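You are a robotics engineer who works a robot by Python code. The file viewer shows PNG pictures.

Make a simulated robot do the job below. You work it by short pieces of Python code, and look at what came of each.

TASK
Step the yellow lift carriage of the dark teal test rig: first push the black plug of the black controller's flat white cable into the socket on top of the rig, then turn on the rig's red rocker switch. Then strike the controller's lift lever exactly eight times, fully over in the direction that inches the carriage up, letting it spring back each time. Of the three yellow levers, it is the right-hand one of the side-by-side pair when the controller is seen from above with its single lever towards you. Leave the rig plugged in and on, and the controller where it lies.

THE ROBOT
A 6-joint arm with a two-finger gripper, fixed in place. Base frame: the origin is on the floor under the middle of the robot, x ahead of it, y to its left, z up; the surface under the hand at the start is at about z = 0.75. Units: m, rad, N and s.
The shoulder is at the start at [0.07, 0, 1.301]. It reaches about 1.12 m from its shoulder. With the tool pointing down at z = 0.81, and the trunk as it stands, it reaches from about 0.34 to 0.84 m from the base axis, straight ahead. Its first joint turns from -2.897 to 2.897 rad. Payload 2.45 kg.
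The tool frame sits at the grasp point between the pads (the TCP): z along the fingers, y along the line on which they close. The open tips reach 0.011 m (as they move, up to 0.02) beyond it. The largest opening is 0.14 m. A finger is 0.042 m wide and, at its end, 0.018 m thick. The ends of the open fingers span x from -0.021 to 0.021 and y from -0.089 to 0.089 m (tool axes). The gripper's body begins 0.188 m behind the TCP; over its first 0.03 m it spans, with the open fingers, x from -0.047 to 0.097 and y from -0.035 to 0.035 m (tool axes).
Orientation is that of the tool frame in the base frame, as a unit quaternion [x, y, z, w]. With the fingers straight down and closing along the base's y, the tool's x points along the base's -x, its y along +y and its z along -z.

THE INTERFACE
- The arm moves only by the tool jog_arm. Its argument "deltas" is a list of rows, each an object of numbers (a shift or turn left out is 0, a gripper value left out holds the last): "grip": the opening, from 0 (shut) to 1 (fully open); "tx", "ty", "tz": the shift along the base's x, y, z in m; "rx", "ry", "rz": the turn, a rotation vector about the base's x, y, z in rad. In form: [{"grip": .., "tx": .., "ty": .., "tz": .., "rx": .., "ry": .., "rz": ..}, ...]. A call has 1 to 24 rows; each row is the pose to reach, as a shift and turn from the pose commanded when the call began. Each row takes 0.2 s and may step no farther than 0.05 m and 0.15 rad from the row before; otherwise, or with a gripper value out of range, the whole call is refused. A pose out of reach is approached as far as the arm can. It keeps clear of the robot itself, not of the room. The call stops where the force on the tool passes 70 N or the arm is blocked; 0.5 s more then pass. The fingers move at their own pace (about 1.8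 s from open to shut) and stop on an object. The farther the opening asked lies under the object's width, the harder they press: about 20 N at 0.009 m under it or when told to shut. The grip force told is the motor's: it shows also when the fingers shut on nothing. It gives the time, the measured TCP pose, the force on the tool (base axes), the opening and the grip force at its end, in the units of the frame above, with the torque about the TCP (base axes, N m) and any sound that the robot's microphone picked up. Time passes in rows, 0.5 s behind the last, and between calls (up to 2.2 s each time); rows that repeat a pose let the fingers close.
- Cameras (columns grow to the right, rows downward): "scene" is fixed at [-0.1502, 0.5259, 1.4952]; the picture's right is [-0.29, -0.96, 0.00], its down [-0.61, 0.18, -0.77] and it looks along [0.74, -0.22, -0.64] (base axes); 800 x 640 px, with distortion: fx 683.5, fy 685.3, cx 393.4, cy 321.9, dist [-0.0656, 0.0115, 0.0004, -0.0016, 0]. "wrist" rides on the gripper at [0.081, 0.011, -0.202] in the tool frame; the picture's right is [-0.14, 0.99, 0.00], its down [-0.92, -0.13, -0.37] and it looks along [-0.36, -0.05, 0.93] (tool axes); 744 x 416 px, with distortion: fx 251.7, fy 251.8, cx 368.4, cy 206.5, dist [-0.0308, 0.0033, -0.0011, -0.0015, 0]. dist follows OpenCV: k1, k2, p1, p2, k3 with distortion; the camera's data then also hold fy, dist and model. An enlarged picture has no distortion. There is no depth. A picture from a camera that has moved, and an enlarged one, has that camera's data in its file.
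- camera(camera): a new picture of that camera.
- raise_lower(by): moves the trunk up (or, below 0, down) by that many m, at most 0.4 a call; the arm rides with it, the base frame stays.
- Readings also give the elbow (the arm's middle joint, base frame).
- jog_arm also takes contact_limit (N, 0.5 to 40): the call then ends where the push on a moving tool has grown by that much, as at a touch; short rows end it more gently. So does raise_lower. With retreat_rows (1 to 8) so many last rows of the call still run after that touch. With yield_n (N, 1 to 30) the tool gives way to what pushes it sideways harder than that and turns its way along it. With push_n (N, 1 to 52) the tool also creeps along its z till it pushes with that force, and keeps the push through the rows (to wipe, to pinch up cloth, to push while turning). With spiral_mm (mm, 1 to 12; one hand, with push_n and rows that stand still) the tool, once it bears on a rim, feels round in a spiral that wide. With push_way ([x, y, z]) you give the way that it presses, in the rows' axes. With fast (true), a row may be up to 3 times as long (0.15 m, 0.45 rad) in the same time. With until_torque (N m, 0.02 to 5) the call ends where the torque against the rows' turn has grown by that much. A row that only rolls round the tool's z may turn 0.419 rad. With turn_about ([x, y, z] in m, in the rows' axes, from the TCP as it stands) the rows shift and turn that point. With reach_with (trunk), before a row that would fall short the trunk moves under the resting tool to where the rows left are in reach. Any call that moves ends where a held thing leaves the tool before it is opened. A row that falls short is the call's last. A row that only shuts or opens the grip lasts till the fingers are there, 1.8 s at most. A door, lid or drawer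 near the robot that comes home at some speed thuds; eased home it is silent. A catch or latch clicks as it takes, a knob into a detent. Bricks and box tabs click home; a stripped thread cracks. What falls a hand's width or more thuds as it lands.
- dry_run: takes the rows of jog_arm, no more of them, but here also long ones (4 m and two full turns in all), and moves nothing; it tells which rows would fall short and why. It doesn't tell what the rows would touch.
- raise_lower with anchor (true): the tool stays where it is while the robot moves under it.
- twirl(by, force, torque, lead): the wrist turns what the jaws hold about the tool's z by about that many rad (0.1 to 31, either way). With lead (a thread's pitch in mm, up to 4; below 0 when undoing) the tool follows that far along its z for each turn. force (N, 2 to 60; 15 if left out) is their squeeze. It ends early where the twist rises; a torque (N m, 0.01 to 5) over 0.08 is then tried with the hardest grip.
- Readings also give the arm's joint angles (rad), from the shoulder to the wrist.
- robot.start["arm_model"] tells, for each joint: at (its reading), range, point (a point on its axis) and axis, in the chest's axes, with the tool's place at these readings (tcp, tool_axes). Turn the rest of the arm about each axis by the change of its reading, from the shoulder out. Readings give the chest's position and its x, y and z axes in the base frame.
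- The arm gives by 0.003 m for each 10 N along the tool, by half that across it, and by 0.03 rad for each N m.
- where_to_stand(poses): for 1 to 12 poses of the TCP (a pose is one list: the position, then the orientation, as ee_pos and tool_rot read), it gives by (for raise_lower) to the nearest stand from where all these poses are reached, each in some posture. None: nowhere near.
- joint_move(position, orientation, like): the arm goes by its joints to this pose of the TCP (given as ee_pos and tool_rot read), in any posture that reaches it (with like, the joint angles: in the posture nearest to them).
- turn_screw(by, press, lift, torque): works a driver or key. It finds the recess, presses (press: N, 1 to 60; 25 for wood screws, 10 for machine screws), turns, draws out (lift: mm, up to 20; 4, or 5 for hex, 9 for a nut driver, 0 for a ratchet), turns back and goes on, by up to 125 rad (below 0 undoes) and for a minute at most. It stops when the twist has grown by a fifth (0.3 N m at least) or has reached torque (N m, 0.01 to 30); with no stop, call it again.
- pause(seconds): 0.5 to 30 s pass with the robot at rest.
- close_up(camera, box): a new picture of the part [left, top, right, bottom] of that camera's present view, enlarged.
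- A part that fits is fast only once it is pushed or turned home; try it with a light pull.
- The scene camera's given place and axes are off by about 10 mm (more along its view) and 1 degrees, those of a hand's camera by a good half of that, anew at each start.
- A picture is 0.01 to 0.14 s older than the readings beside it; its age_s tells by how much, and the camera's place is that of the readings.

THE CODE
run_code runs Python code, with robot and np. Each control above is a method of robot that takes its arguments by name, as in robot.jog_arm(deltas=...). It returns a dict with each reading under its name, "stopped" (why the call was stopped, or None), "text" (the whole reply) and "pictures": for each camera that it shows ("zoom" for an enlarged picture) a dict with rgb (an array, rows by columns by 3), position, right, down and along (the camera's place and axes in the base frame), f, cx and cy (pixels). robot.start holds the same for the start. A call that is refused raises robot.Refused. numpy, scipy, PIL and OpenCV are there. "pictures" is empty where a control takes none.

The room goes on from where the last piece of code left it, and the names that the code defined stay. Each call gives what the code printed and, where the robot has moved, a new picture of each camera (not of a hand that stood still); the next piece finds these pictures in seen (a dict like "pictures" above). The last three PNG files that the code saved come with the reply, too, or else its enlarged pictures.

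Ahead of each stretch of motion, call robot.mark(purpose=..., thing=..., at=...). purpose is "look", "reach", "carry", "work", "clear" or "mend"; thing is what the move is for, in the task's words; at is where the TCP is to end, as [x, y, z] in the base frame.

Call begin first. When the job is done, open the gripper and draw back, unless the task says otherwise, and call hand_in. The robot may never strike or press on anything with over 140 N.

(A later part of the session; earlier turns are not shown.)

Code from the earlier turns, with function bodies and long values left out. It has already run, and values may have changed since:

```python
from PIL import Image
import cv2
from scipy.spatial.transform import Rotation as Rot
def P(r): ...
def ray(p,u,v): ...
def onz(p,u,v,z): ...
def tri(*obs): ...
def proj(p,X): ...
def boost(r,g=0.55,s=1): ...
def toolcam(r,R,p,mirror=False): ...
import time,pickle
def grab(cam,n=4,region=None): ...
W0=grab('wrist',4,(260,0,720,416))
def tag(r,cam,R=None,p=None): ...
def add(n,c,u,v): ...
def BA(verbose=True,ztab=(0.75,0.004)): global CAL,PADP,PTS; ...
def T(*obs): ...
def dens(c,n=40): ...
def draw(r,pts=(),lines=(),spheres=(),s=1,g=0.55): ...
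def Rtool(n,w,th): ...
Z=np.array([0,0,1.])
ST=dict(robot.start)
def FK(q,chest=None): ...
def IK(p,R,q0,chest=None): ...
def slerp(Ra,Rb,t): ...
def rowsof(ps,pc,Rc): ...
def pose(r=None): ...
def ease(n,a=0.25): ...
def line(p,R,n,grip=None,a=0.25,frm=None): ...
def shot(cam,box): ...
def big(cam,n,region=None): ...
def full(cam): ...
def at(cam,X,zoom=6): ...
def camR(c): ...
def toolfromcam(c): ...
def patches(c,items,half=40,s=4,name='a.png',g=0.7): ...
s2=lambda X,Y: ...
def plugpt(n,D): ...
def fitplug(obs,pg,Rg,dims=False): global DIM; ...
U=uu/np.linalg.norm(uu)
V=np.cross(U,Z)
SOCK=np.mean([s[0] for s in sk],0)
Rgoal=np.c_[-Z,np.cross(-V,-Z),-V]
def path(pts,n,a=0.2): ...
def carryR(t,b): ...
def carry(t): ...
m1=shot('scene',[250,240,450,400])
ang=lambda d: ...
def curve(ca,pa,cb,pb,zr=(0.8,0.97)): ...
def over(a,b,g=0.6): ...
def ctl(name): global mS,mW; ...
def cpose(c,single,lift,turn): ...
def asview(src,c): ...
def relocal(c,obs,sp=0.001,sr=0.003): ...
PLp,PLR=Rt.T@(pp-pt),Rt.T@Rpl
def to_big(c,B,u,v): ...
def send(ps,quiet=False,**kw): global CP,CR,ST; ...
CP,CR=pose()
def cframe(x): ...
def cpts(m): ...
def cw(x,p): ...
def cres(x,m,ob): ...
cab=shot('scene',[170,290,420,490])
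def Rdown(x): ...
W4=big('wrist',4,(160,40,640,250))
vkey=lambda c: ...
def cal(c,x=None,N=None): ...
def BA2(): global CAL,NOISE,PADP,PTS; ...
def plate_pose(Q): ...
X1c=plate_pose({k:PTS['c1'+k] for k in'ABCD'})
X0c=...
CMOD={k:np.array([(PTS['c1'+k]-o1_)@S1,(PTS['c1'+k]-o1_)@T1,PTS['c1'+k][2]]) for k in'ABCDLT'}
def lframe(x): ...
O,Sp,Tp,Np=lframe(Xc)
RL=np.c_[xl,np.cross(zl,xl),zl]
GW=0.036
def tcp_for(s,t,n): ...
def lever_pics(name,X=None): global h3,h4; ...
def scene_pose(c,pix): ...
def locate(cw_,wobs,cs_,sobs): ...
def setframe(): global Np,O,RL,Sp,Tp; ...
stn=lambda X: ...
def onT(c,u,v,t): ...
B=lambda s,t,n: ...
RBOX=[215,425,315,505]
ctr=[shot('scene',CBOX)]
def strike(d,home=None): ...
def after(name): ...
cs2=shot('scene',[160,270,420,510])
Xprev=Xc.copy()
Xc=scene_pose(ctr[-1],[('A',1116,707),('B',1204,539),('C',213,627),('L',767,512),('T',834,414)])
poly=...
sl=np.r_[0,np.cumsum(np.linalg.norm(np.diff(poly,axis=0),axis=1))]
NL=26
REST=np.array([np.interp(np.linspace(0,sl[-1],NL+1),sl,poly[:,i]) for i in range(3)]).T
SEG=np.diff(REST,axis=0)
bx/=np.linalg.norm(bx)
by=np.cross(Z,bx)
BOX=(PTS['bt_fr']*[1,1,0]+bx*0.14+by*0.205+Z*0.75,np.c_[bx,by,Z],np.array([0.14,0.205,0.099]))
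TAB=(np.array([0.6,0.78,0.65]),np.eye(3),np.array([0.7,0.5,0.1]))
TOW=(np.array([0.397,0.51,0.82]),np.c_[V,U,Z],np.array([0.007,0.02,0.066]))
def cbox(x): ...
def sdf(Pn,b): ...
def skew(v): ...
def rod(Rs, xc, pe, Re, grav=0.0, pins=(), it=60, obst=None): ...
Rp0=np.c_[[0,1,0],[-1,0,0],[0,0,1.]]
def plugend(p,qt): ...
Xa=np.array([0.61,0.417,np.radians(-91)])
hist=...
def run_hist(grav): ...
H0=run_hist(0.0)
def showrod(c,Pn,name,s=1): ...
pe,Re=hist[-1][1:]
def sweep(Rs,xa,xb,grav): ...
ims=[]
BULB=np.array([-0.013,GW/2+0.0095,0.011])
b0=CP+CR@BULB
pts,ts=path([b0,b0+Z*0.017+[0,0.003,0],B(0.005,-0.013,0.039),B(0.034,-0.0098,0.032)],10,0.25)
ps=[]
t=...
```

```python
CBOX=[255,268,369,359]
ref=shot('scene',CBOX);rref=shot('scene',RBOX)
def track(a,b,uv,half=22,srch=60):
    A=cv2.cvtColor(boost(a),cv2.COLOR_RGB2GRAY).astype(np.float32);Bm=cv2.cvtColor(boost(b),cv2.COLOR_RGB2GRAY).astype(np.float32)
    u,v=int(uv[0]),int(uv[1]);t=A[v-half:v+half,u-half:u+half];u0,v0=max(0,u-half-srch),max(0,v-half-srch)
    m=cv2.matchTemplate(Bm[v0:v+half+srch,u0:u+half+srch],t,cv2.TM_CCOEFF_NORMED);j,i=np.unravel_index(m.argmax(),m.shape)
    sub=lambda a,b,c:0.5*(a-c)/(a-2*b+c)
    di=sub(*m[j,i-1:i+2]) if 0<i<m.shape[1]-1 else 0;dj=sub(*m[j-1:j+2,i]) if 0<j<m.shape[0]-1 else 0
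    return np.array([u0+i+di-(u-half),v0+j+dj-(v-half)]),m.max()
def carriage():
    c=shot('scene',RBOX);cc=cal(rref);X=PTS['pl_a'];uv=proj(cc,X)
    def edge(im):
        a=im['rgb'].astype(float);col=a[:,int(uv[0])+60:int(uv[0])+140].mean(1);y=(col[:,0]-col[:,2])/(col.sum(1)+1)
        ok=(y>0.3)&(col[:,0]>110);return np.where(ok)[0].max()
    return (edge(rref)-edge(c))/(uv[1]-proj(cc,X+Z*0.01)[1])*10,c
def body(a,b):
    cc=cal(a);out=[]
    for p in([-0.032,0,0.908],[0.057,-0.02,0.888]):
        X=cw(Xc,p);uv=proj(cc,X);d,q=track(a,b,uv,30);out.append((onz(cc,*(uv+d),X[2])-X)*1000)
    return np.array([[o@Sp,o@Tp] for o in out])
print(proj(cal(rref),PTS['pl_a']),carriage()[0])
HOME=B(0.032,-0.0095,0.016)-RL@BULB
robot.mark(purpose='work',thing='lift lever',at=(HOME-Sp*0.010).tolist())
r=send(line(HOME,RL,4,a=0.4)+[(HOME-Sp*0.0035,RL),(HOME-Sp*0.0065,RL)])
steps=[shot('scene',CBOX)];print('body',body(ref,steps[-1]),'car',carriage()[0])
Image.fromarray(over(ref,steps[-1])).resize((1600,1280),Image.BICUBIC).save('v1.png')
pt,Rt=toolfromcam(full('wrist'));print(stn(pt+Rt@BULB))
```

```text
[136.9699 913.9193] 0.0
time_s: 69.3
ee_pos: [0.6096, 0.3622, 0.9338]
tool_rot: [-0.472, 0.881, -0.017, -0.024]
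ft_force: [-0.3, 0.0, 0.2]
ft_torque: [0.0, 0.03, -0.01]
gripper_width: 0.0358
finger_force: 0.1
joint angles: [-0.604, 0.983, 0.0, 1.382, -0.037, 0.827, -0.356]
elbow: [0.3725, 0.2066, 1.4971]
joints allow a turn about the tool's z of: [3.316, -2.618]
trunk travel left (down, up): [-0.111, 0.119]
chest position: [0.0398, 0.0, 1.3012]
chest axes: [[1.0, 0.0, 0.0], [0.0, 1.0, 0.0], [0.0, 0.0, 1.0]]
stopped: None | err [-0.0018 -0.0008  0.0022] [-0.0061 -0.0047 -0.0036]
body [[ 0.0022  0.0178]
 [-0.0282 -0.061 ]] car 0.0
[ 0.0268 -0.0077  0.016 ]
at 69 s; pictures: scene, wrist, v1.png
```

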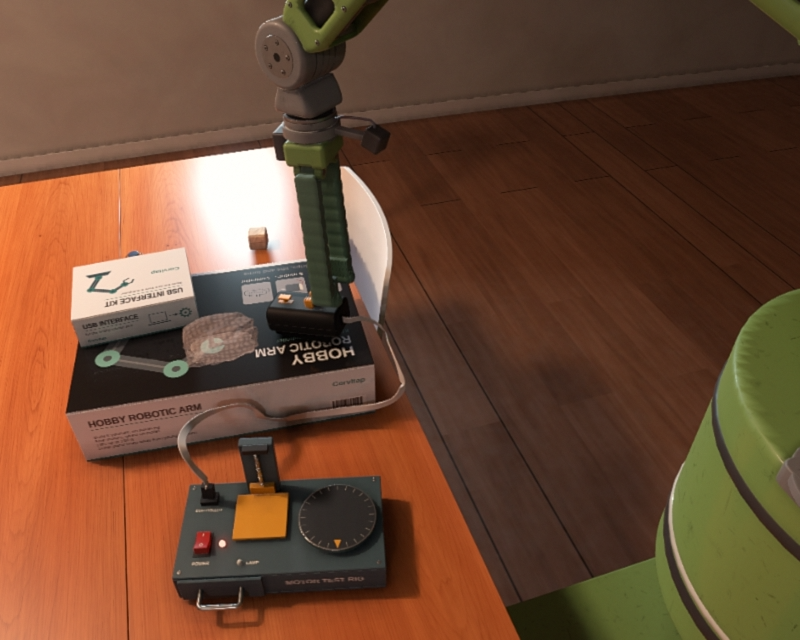

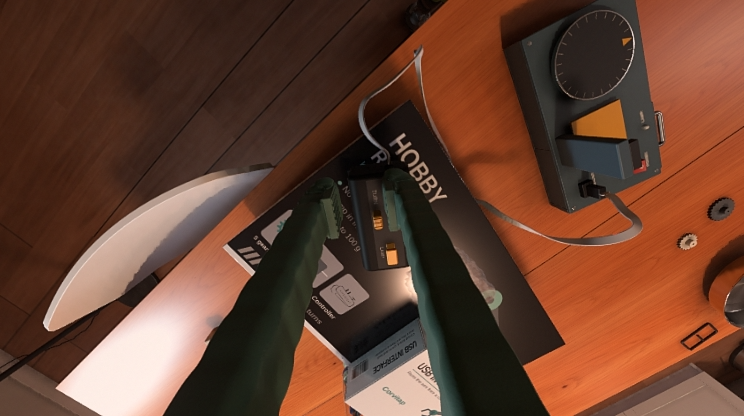

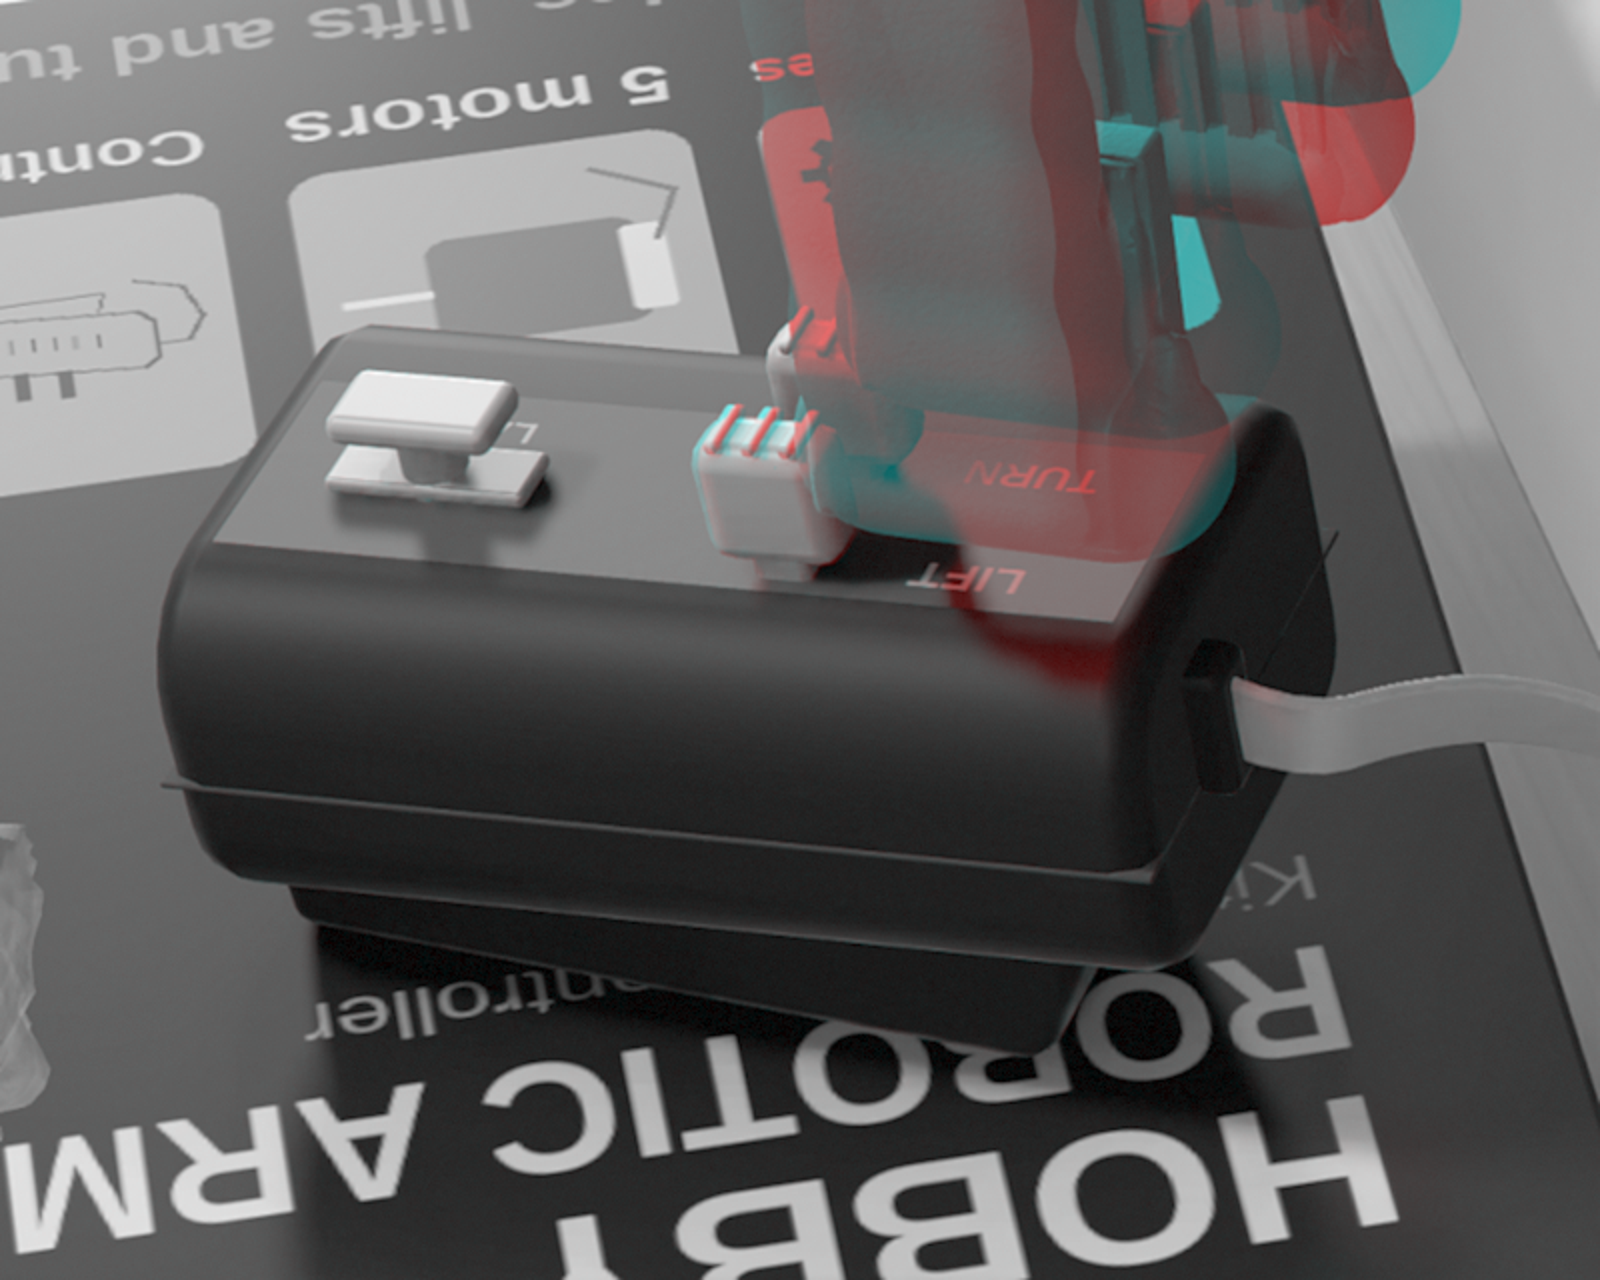

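```python
RBOX=[200,452,322,550];rref=shot('scene',RBOX);print(proj(cal(rref),PTS['pl_a']),carriage()[0])
h4=shot('wrist',[300,165,490,272]);pt,Rt=toolfromcam(h4)
Image.fromarray(draw(h4,pts=[cw(Xc,p) for p in CMOD.values()],spheres=[(pt+Rt@BULB,0.008)],s=2)).save('v2.png');Image.fromarray(rref['rgb']).save('v3.png')
a=rref['rgb'].astype(float);uv=proj(cal(rref),PTS['pl_a']);col=a[:,int(uv[0])+60:int(uv[0])+140].mean(1);print(col[int(uv[1])-20:int(uv[1])+20:3].round())
```

```text
[214.4544 568.0582] 0.0
[[210. 127.  40.]
 [211. 127.  40.]
 [210. 127.  41.]
 [195. 116.  40.]
 [150.  89.  31.]
 [ 99.  58.  13.]
 [ 87.  53.  12.]
 [ 72.  45.  15.]
 [ 29.  19.  11.]
 [ 18.  14.  12.]
 [ 19.  15.  13.]
 [ 21.  18.  16.]
 [ 26.  23.  21.]
 [ 33.  30.  28.]]
at 69 s; pictures: v2.png, v3.png
```

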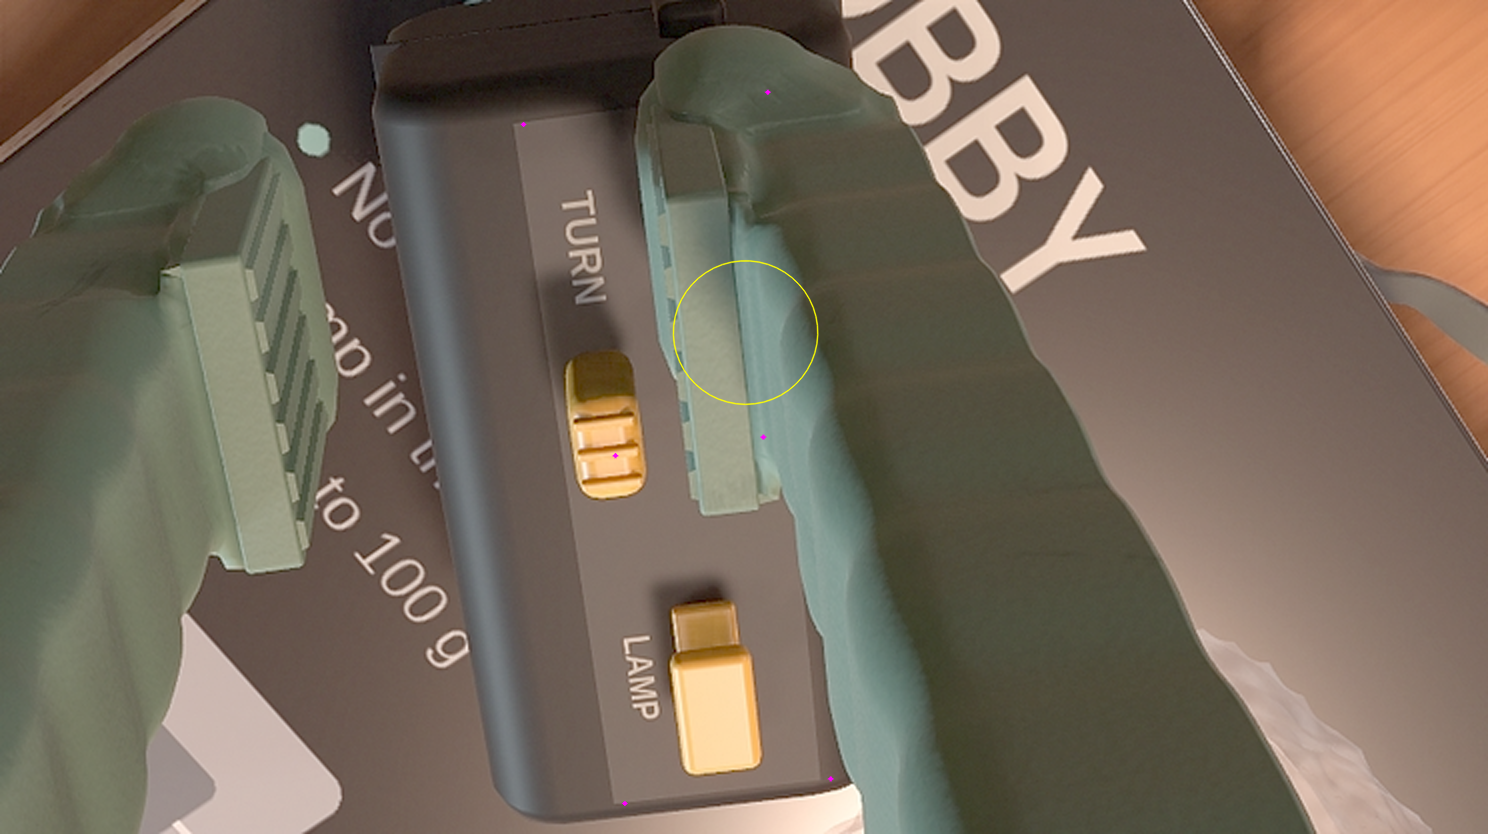

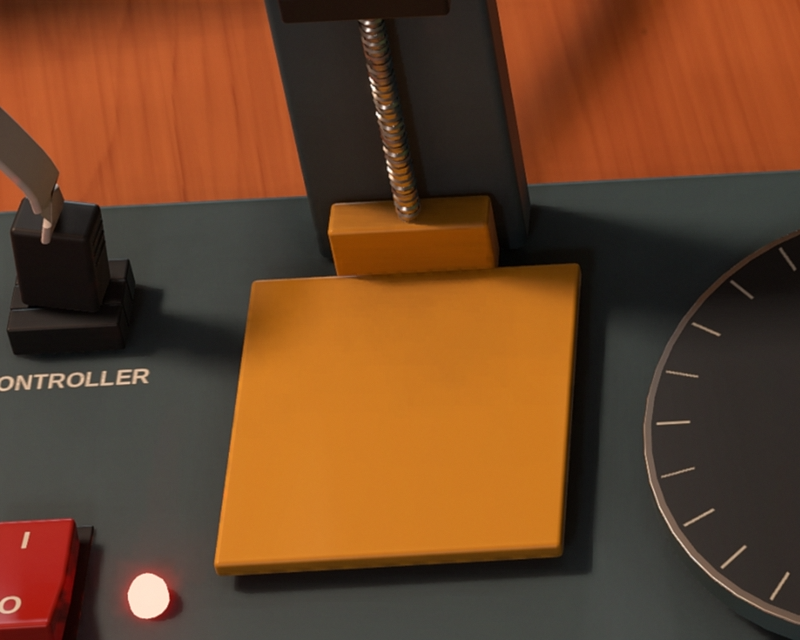

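```python
lastd=None
for d in(0.0095,0.011,0.0125,0.014,0.0155,0.017):
    r=send([(HOME-Sp*d,RL)],quiet=True)
    steps.append(shot('scene',CBOX));bd=body(ref,steps[-1]);h,cimg=carriage();lastd=d
    print(d,r['time_s'],r['ft_force'],r.get('heard'),'body',bd.ravel().round(2),'car',round(h,2))
    if abs(h)>0.5 or np.abs(bd).max()>0.7: break
ps=[(HOME-Sp*(lastd+0.001),RL)]*2 if (abs(h)>0.5 and np.abs(bd).max()<=0.3) else []
r=send(ps+[(HOME-Sp*0.006,RL),(HOME-Sp*0.001,RL)])
steps.append(shot('scene',CBOX));print('body',body(ref,steps[-1]).ravel().round(2),'car',carriage()[0])
tiles=[boost(s_,0.65)[120:440,200:600] for s_ in steps]
while len(tiles)%4: tiles.append(tiles[0]*0)
Image.fromarray(np.vstack([np.hstack(tiles[i:i+4]) for i in range(0,len(tiles),4)])).save('v4.png')
Image.fromarray(np.hstack([over(rref,carriage()[1]),over(ref,steps[-1])])).save('v5.png')
```

```text
0.0095 70.0 [0.2, -0.4, 0.9] None body [-0.34  0.1  -0.5  -0.78] car 2.19
time_s: 71.0
ee_pos: [0.6066, 0.3565, 0.9329]
tool_rot: [-0.473, 0.881, -0.016, -0.023]
ft_force: [-0.1, 0.4, -1.1]
ft_torque: [0.05, -0.03, -0.01]
gripper_width: 0.0358
finger_force: 0.1
joint angles: [-0.602, 0.974, 0.0, 1.405, -0.037, 0.813, -0.358]
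elbow: [0.3724, 0.2073, 1.502]
joints allow a turn about the tool's z of: [3.316, -2.618]
trunk travel left (down, up): [-0.111, 0.119]
chest position: [0.0397, -0.0001, 1.3012]
chest axes: [[1.0, 0.0, 0.0001], [0.0, 1.0, 0.0001], [-0.0001, -0.0001, 1.0]]
stopped: None | err [-0.0018 -0.0019  0.0007] [-0.0034 -0.0055 -0.0019]
body [-3.72  4.72 -7.88 -6.49] car 2.508299093920589
at 71 s; pictures: scene, wrist, v4.png, v5.png
```

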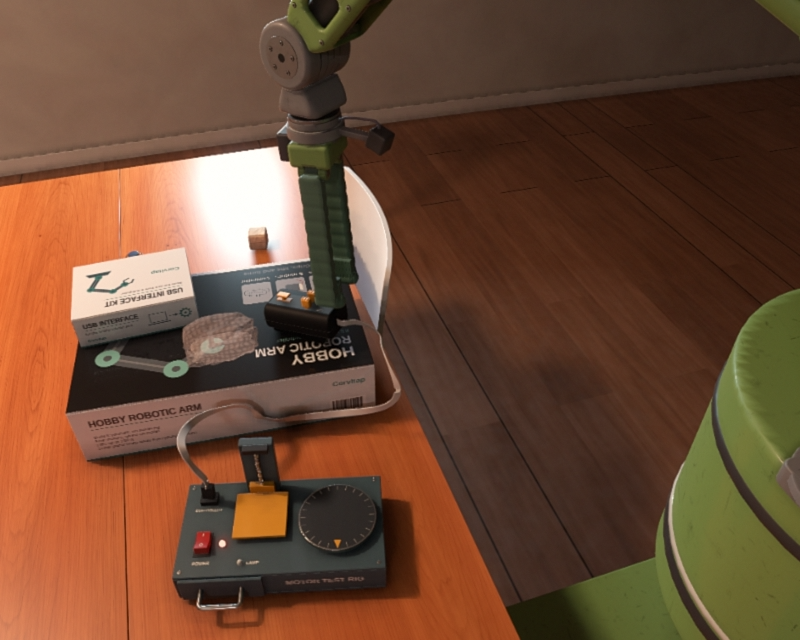

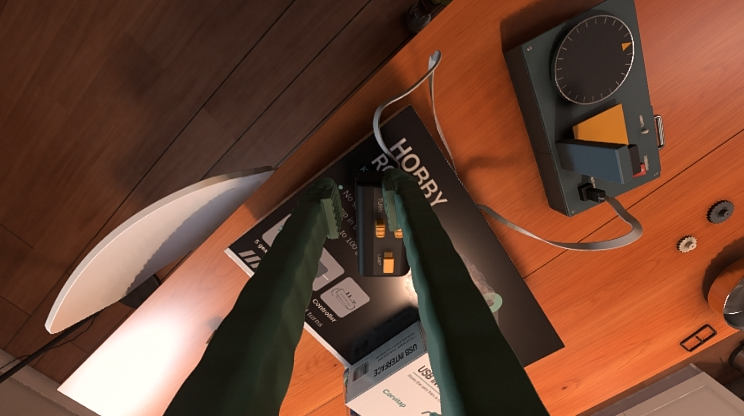

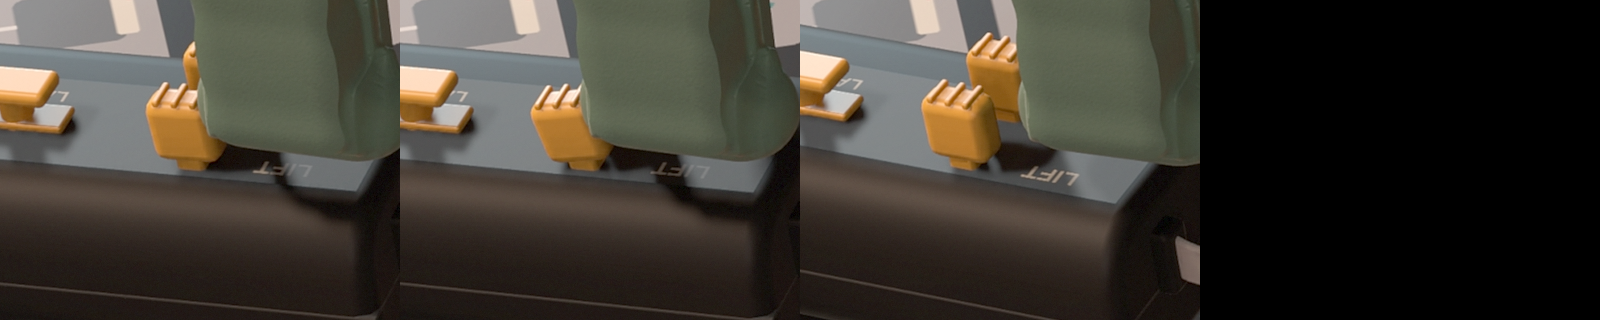

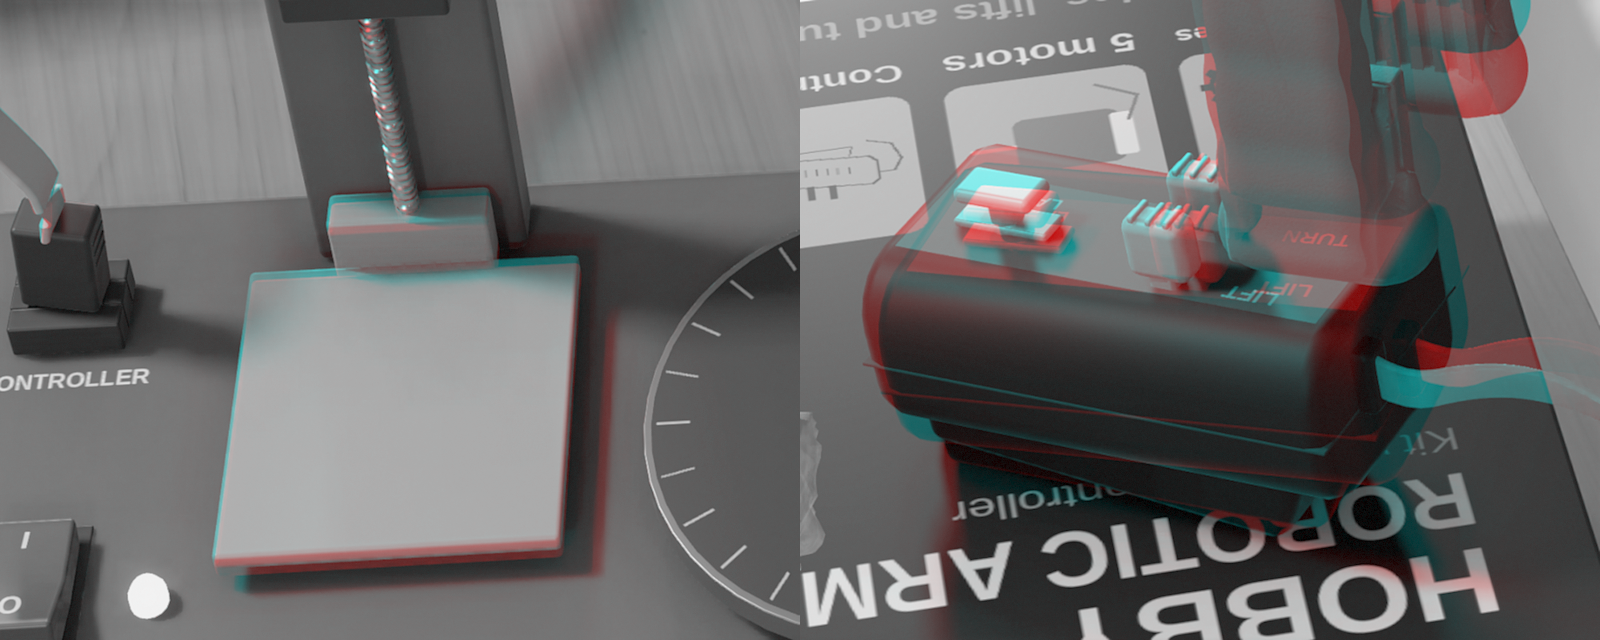

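```python
tiles=[cv2.resize(boost(s_,0.7)[170:320,300:460],None,fx=3.3,fy=3.3,interpolation=cv2.INTER_CUBIC) for s_ in [ref]+steps[:2]]
Image.fromarray(np.hstack(tiles)).save('w_1.png')
now=shot('scene',CBOX);Image.fromarray(boost(now,0.55,2)).save('w_2.png');print(body(steps[-1],now),carriage()[0])
cc=cal(ref)
for s_ in steps[:2]:
    for nm,uv,hf in(('top',(366,222),14),('bottom',(368,272),12),('stem',(390,288),9)):
        d,q=track(ref,s_,uv,hf,30);print(nm,d/(cc['f']/0.975)*1000,round(float(q),2))
```

```text
[[ 0.0153 -0.0172]
 [ 0.0196 -0.0185]] 2.508299093920589
top [-0.7166  0.0924] 0.95
bottom [-0.4603  0.0718] 0.97
stem [-0.4672  0.0025] 0.98
top [-0.7941  0.191 ] 0.78
bottom [-2.8846  0.5968] 0.86
stem [-1.1799  0.0557] 0.91
at 71 s; pictures: w_1.png, w_2.png
```

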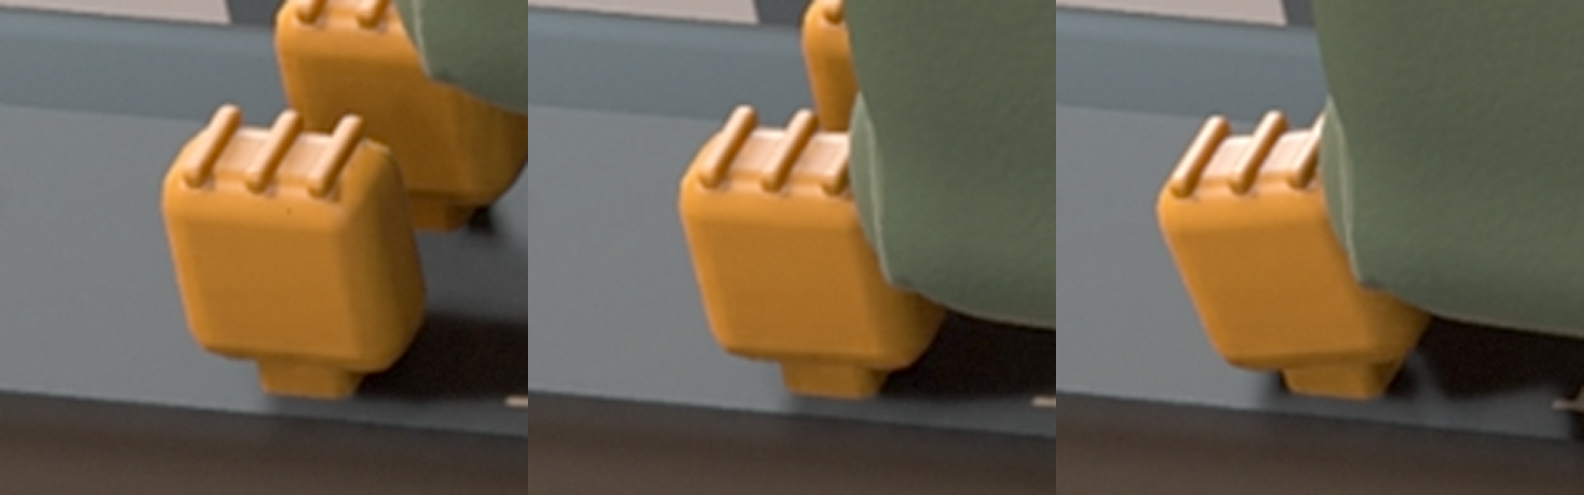

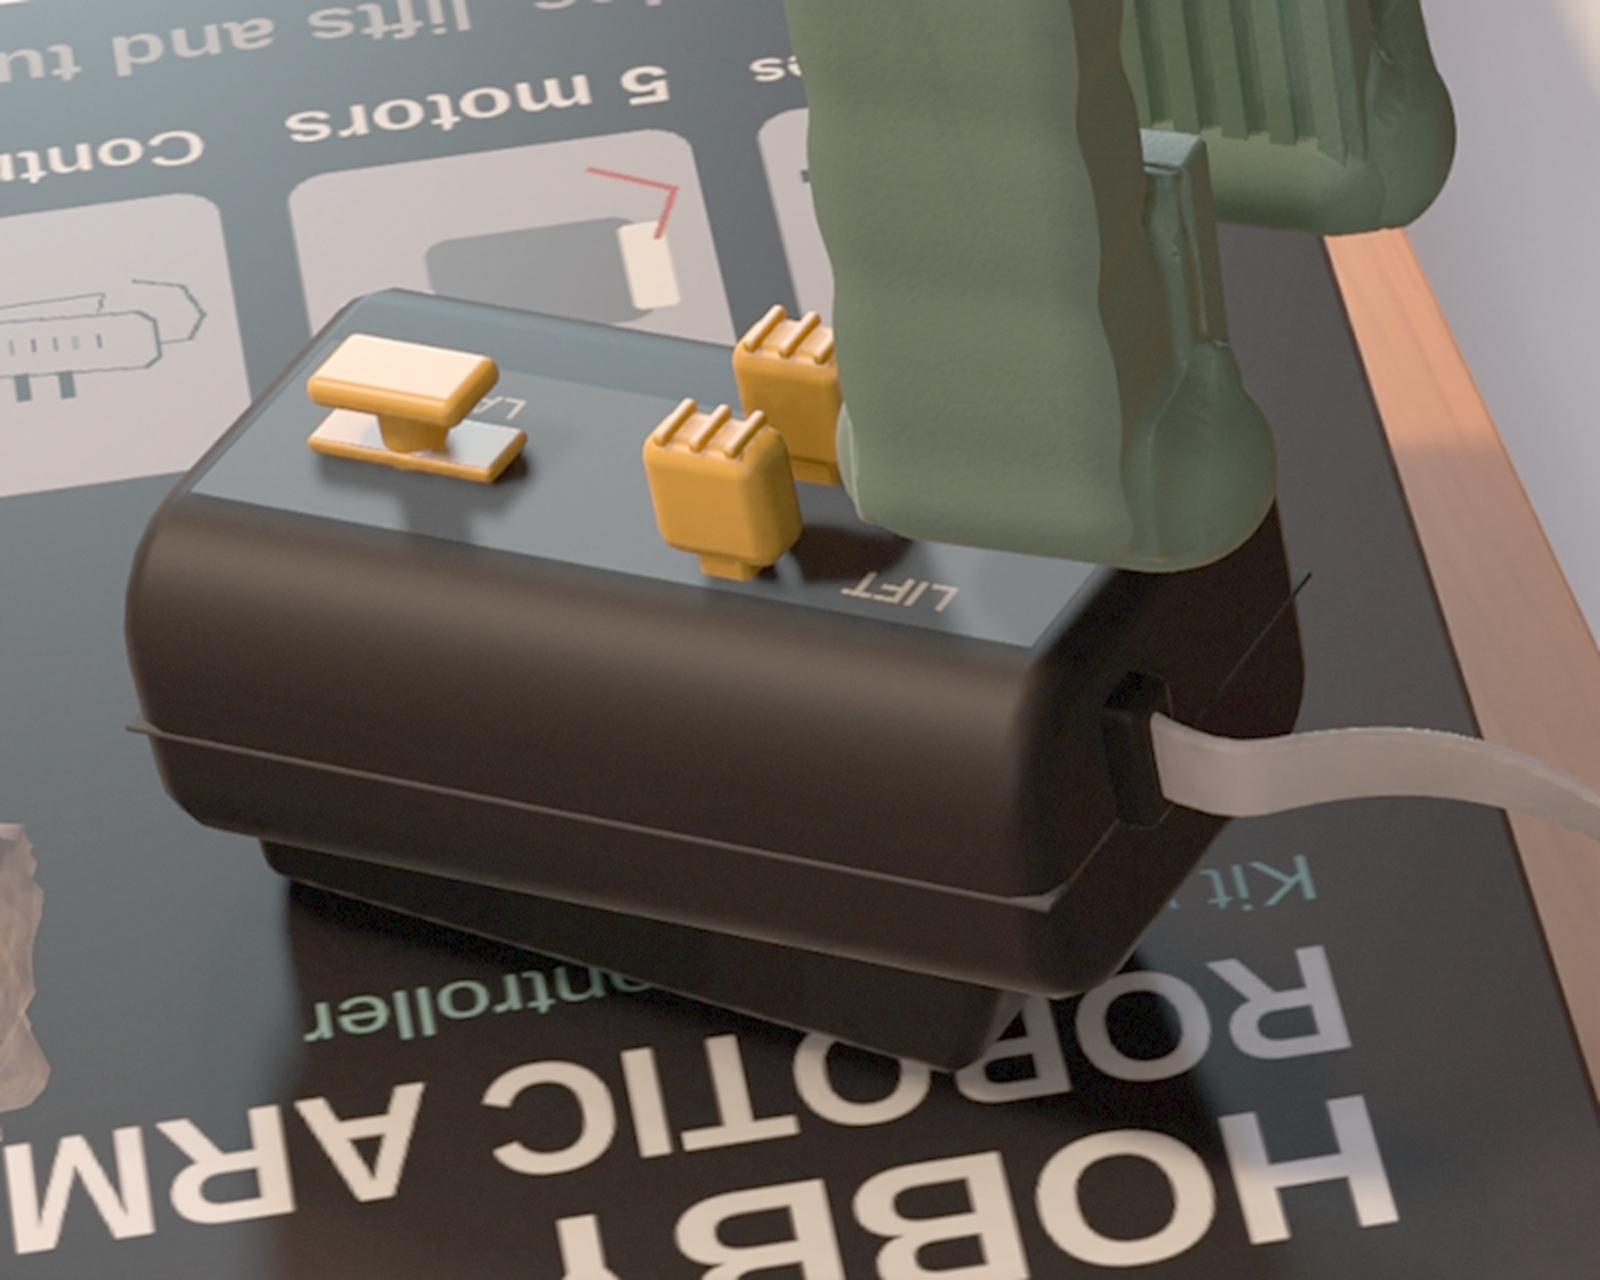

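```python
Xc=scene_pose(now,[('A',1029,648),('C',189,491),('L',712,426),('T',798,333)]);setframe()
beta=np.radians(12.8)
def sq_pose(cmid=-0.0183,t=-0.022,u=0.0142):
    c=Sp*np.cos(beta)+Np*np.sin(beta);up=Np*np.cos(beta)-Sp*np.sin(beta)
    return O+c*cmid+up*u+Tp*t,np.c_[Tp,c,-up]
pS,RS=sq_pose(-0.016);print(pS,RS)
print(IK(pS,RS,np.array([-0.6,1.0,0,1.4,0,0.8,-1.7])))
corn=[pS+RS@np.array([x,-y,0.017]) for x,y in[(0.021,0.046),(0.021,0.068),(-0.021,0.068),(-0.021,0.046)]];print(np.array(corn))
ln=list(zip(corn,corn[1:]+corn[:1]))
Image.fromarray(draw(cs2,lines=ln,s=2,g=0.7)[0:640,100:1300]).save('x1.png')
im=draw(W4,lines=ln,g=0.7);u,v=proj(cal(W4),corn[2]);print(u,v,im.shape)
im0=draw(W0,lines=[(a-[0,0.011,0],b-[0,0.011,0]) for a,b in ln],g=0.7)
Image.fromarray(cv2.resize(im0[840:1160,440:880],None,fx=3,fy=3,interpolation=cv2.INTER_CUBIC)).save('x2.png')
```

```text
pose [0.6177 0.4067] -131.43857090790968 vs start [0.0001 0.0069] -59.33325372828727 res 0.00035441061214802616
[0.6143 0.436  0.9099] [[ 0.7497 -0.6258 -0.2155]
 [-0.6618 -0.7088 -0.2441]
 [ 0.      0.3256 -0.9455]]
(array([-0.6976,  1.5849,  0.    ,  0.2   , -0.0489,  1.6822, -1.7183]), np.float64(0.0010160111163616556))
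[[0.6551 0.4506 0.8789]
 [0.6689 0.4662 0.8717]
 [0.6374 0.494  0.8717]
 [0.6237 0.4784 0.8789]]
816.0179158094459 809.1083398194384 (883, 2001, 3)
at 71 s; pictures: x1.png, x2.png
```

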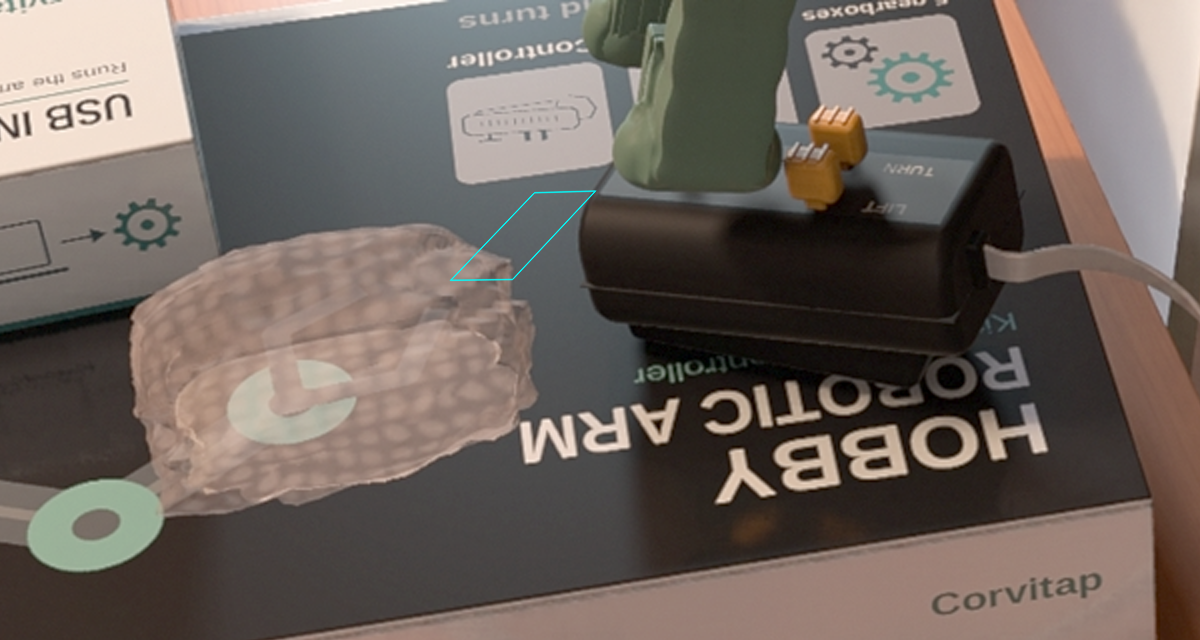

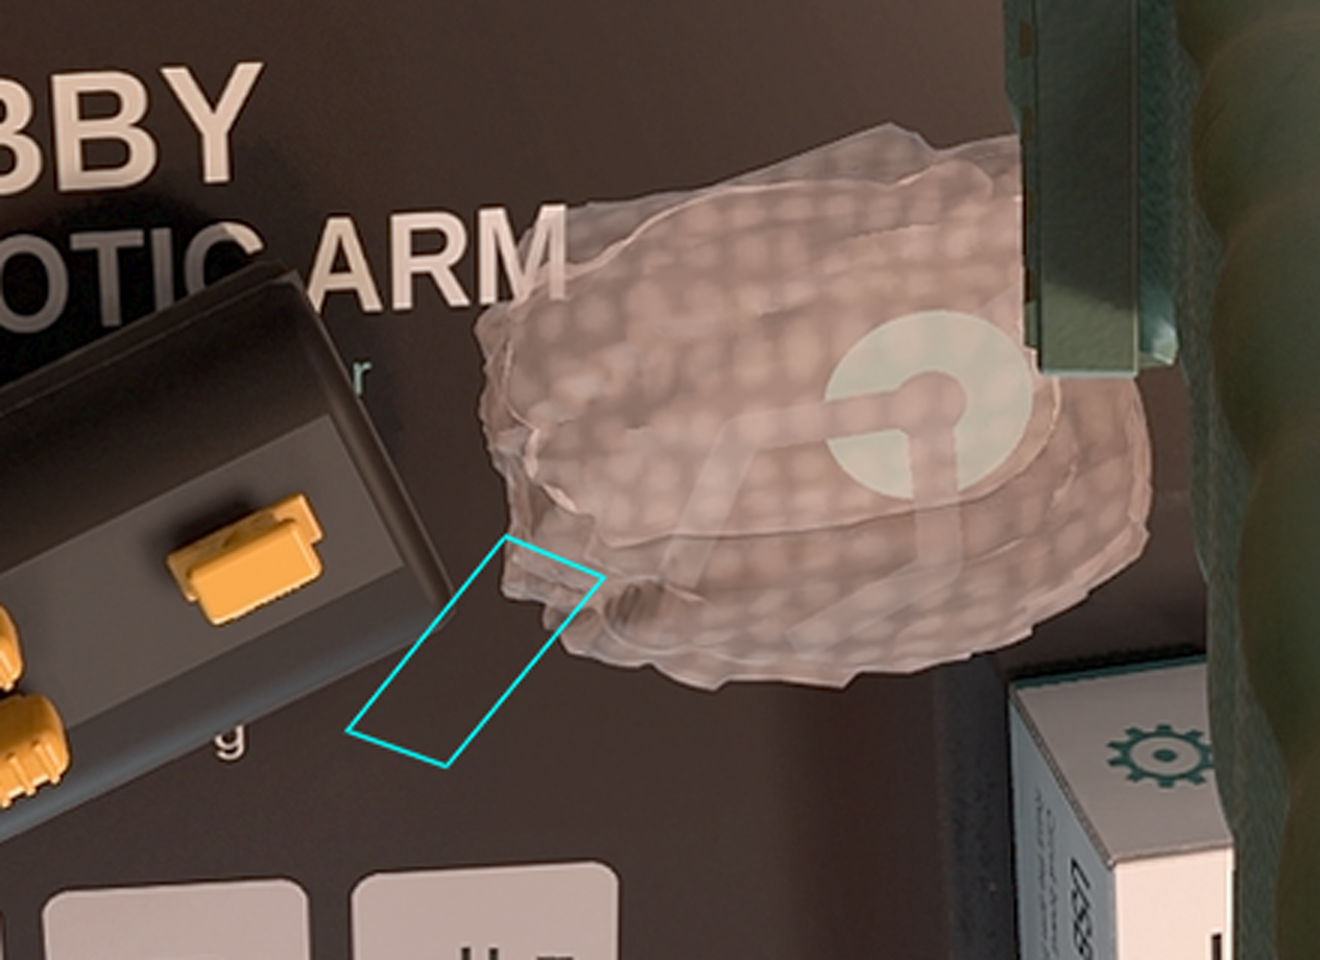

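```python
TC=lambda s,t,n:B(s,t,n)-RL@BULB
ref=now;h0=carriage()[0]
robot.mark(purpose='work',thing='lift lever',at=TC(0.0202,-0.0098,0.0150).tolist())
r=send([((CP+TC(0.031,-0.0098,0.0175))/2,slerp(CR,RL,0.5)),(TC(0.030,-0.0098,0.0172),RL),(TC(0.025,-0.0098,0.0162),RL),(TC(0.0202,-0.0098,0.0150),RL)],quiet=True)
pk=shot('scene',CBOX);hp=carriage()[0];print(r['time_s'],r['ft_force'],r.get('heard'),'body',body(ref,pk).ravel().round(2),'car',hp)
r=send([(TC(0.0255,-0.0098,0.0162),RL),(TC(0.030,-0.0098,0.0172),RL)])
now=shot('scene',CBOX);h,cimg=carriage();print('body',body(ref,now).ravel().round(2),'car',h0,h)
def lever_tiles(pics,name):
    u,v=proj(cal(ref),cw(Xc,CMOD['L'])).astype(int)
    Image.fromarray(np.hstack([cv2.resize(boost(s_,0.7)[v-45:v+105,u-85:u+75],None,fx=3.3,fy=3.3,interpolation=cv2.INTER_CUBIC) for s_ in pics])).save(name)
lever_tiles([ref,pk,now],'y1.png');Image.fromarray(np.hstack([over(rref,cimg),over(ref,now)])).save('y2.png')
```

```text
72.2 [0.0, -1.1, 1.1] None body [-0.39  0.29 -0.61 -0.43] car 7.211359895021694
time_s: 73.1
ee_pos: [0.6036, 0.3636, 0.934]
tool_rot: [-0.409, 0.912, -0.015, -0.024]
ft_force: [0.6, 0.4, -0.1]
ft_torque: [0.0, 0.01, 0.0]
gripper_width: 0.0358
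finger_force: 0.1
joint angles: [-0.609, 0.974, 0.0, 1.4, -0.028, 0.82, -0.218]
elbow: [0.3703, 0.2117, 1.5012]
joints allow a turn about the tool's z of: [3.142, -2.793]
trunk travel left (down, up): [-0.111, 0.119]
chest position: [0.0398, 0.0, 1.3012]
chest axes: [[1.0, 0.0, 0.0], [0.0, 1.0, 0.0], [0.0, 0.0, 1.0]]
stopped: None | err [-0.0019 -0.0007  0.0008] [-0.0053 -0.0056 -0.0042]
body [-3.08  2.01 -5.13 -4.38] car 2.508299093920589 13.79564501656324
at 73 s; pictures: scene, wrist, y1.png, y2.png
```

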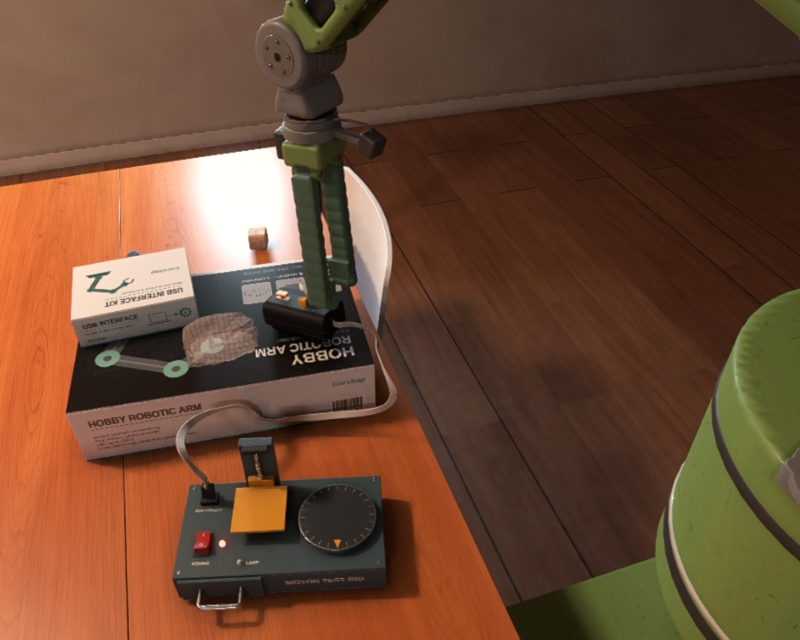

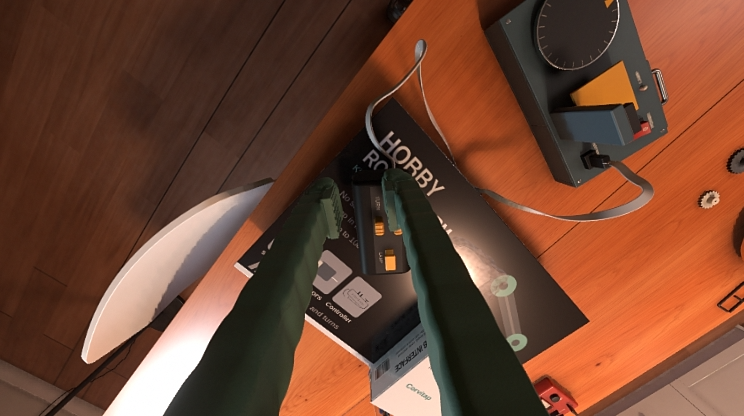

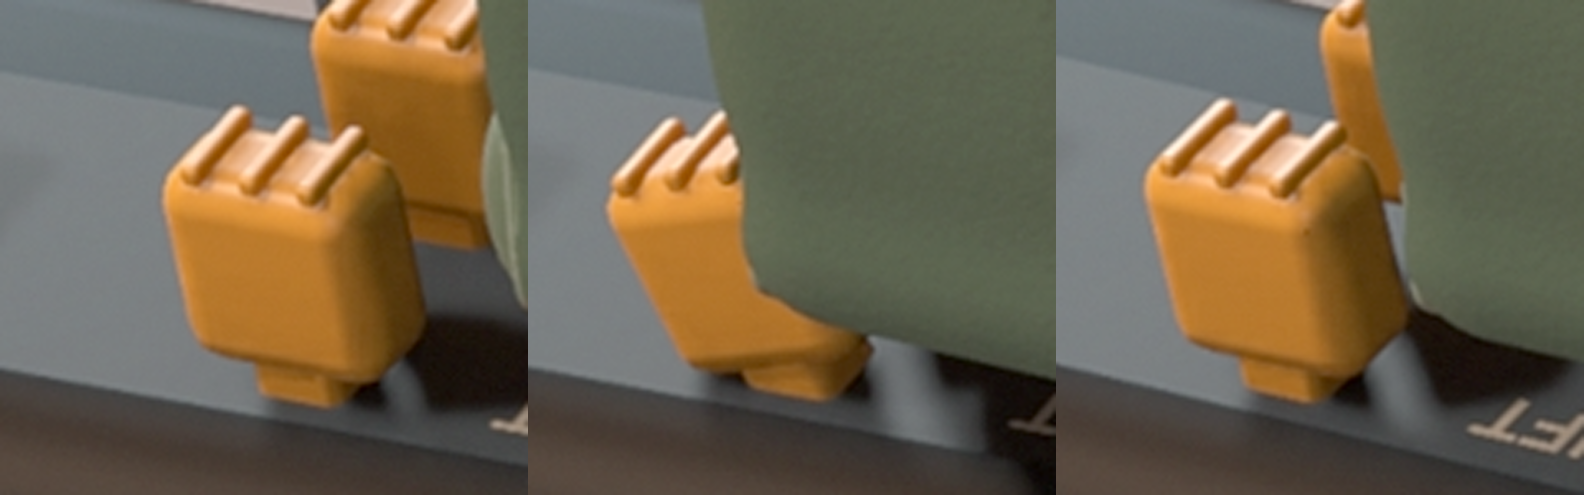

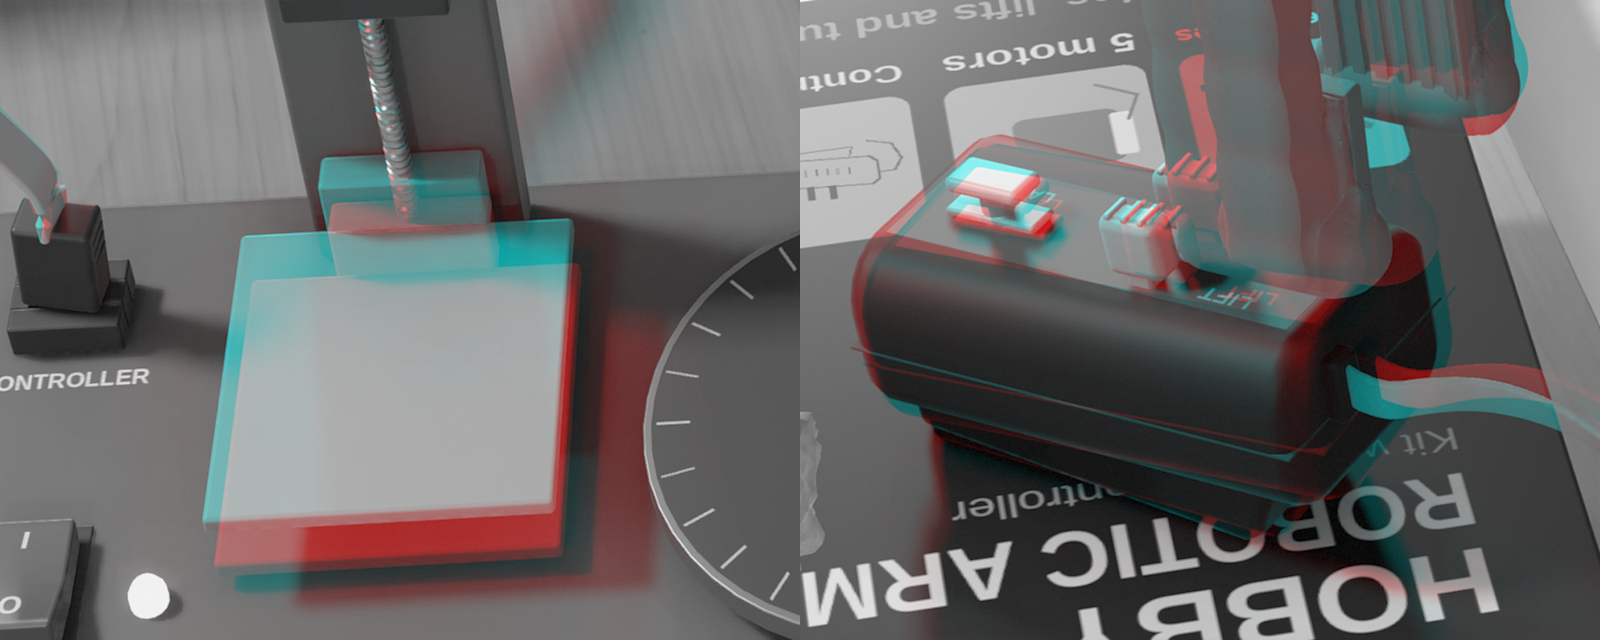

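```python
print(list(ST.keys()))
now=shot('scene',CBOX);Image.fromarray(boost(now,0.55,2)).save('z1.png');print(carriage()[0])
h4=shot('wrist',[300,165,490,272]);Image.fromarray(boost(h4,s=2)).save('z2.png')
```

```text
['stopped', 'text', 'time_s', 'ee_pos', 'tool_rot', 'ft_force', 'ft_torque', 'gripper_width', 'finger_force', 'joint angles', 'elbow', "joints allow a turn about the tool's z of", 'trunk travel left (down, up)', 'chest position', 'chest axes', 'pictures']
13.79564501656324
at 73 s; pictures: z1.png, z2.png
```

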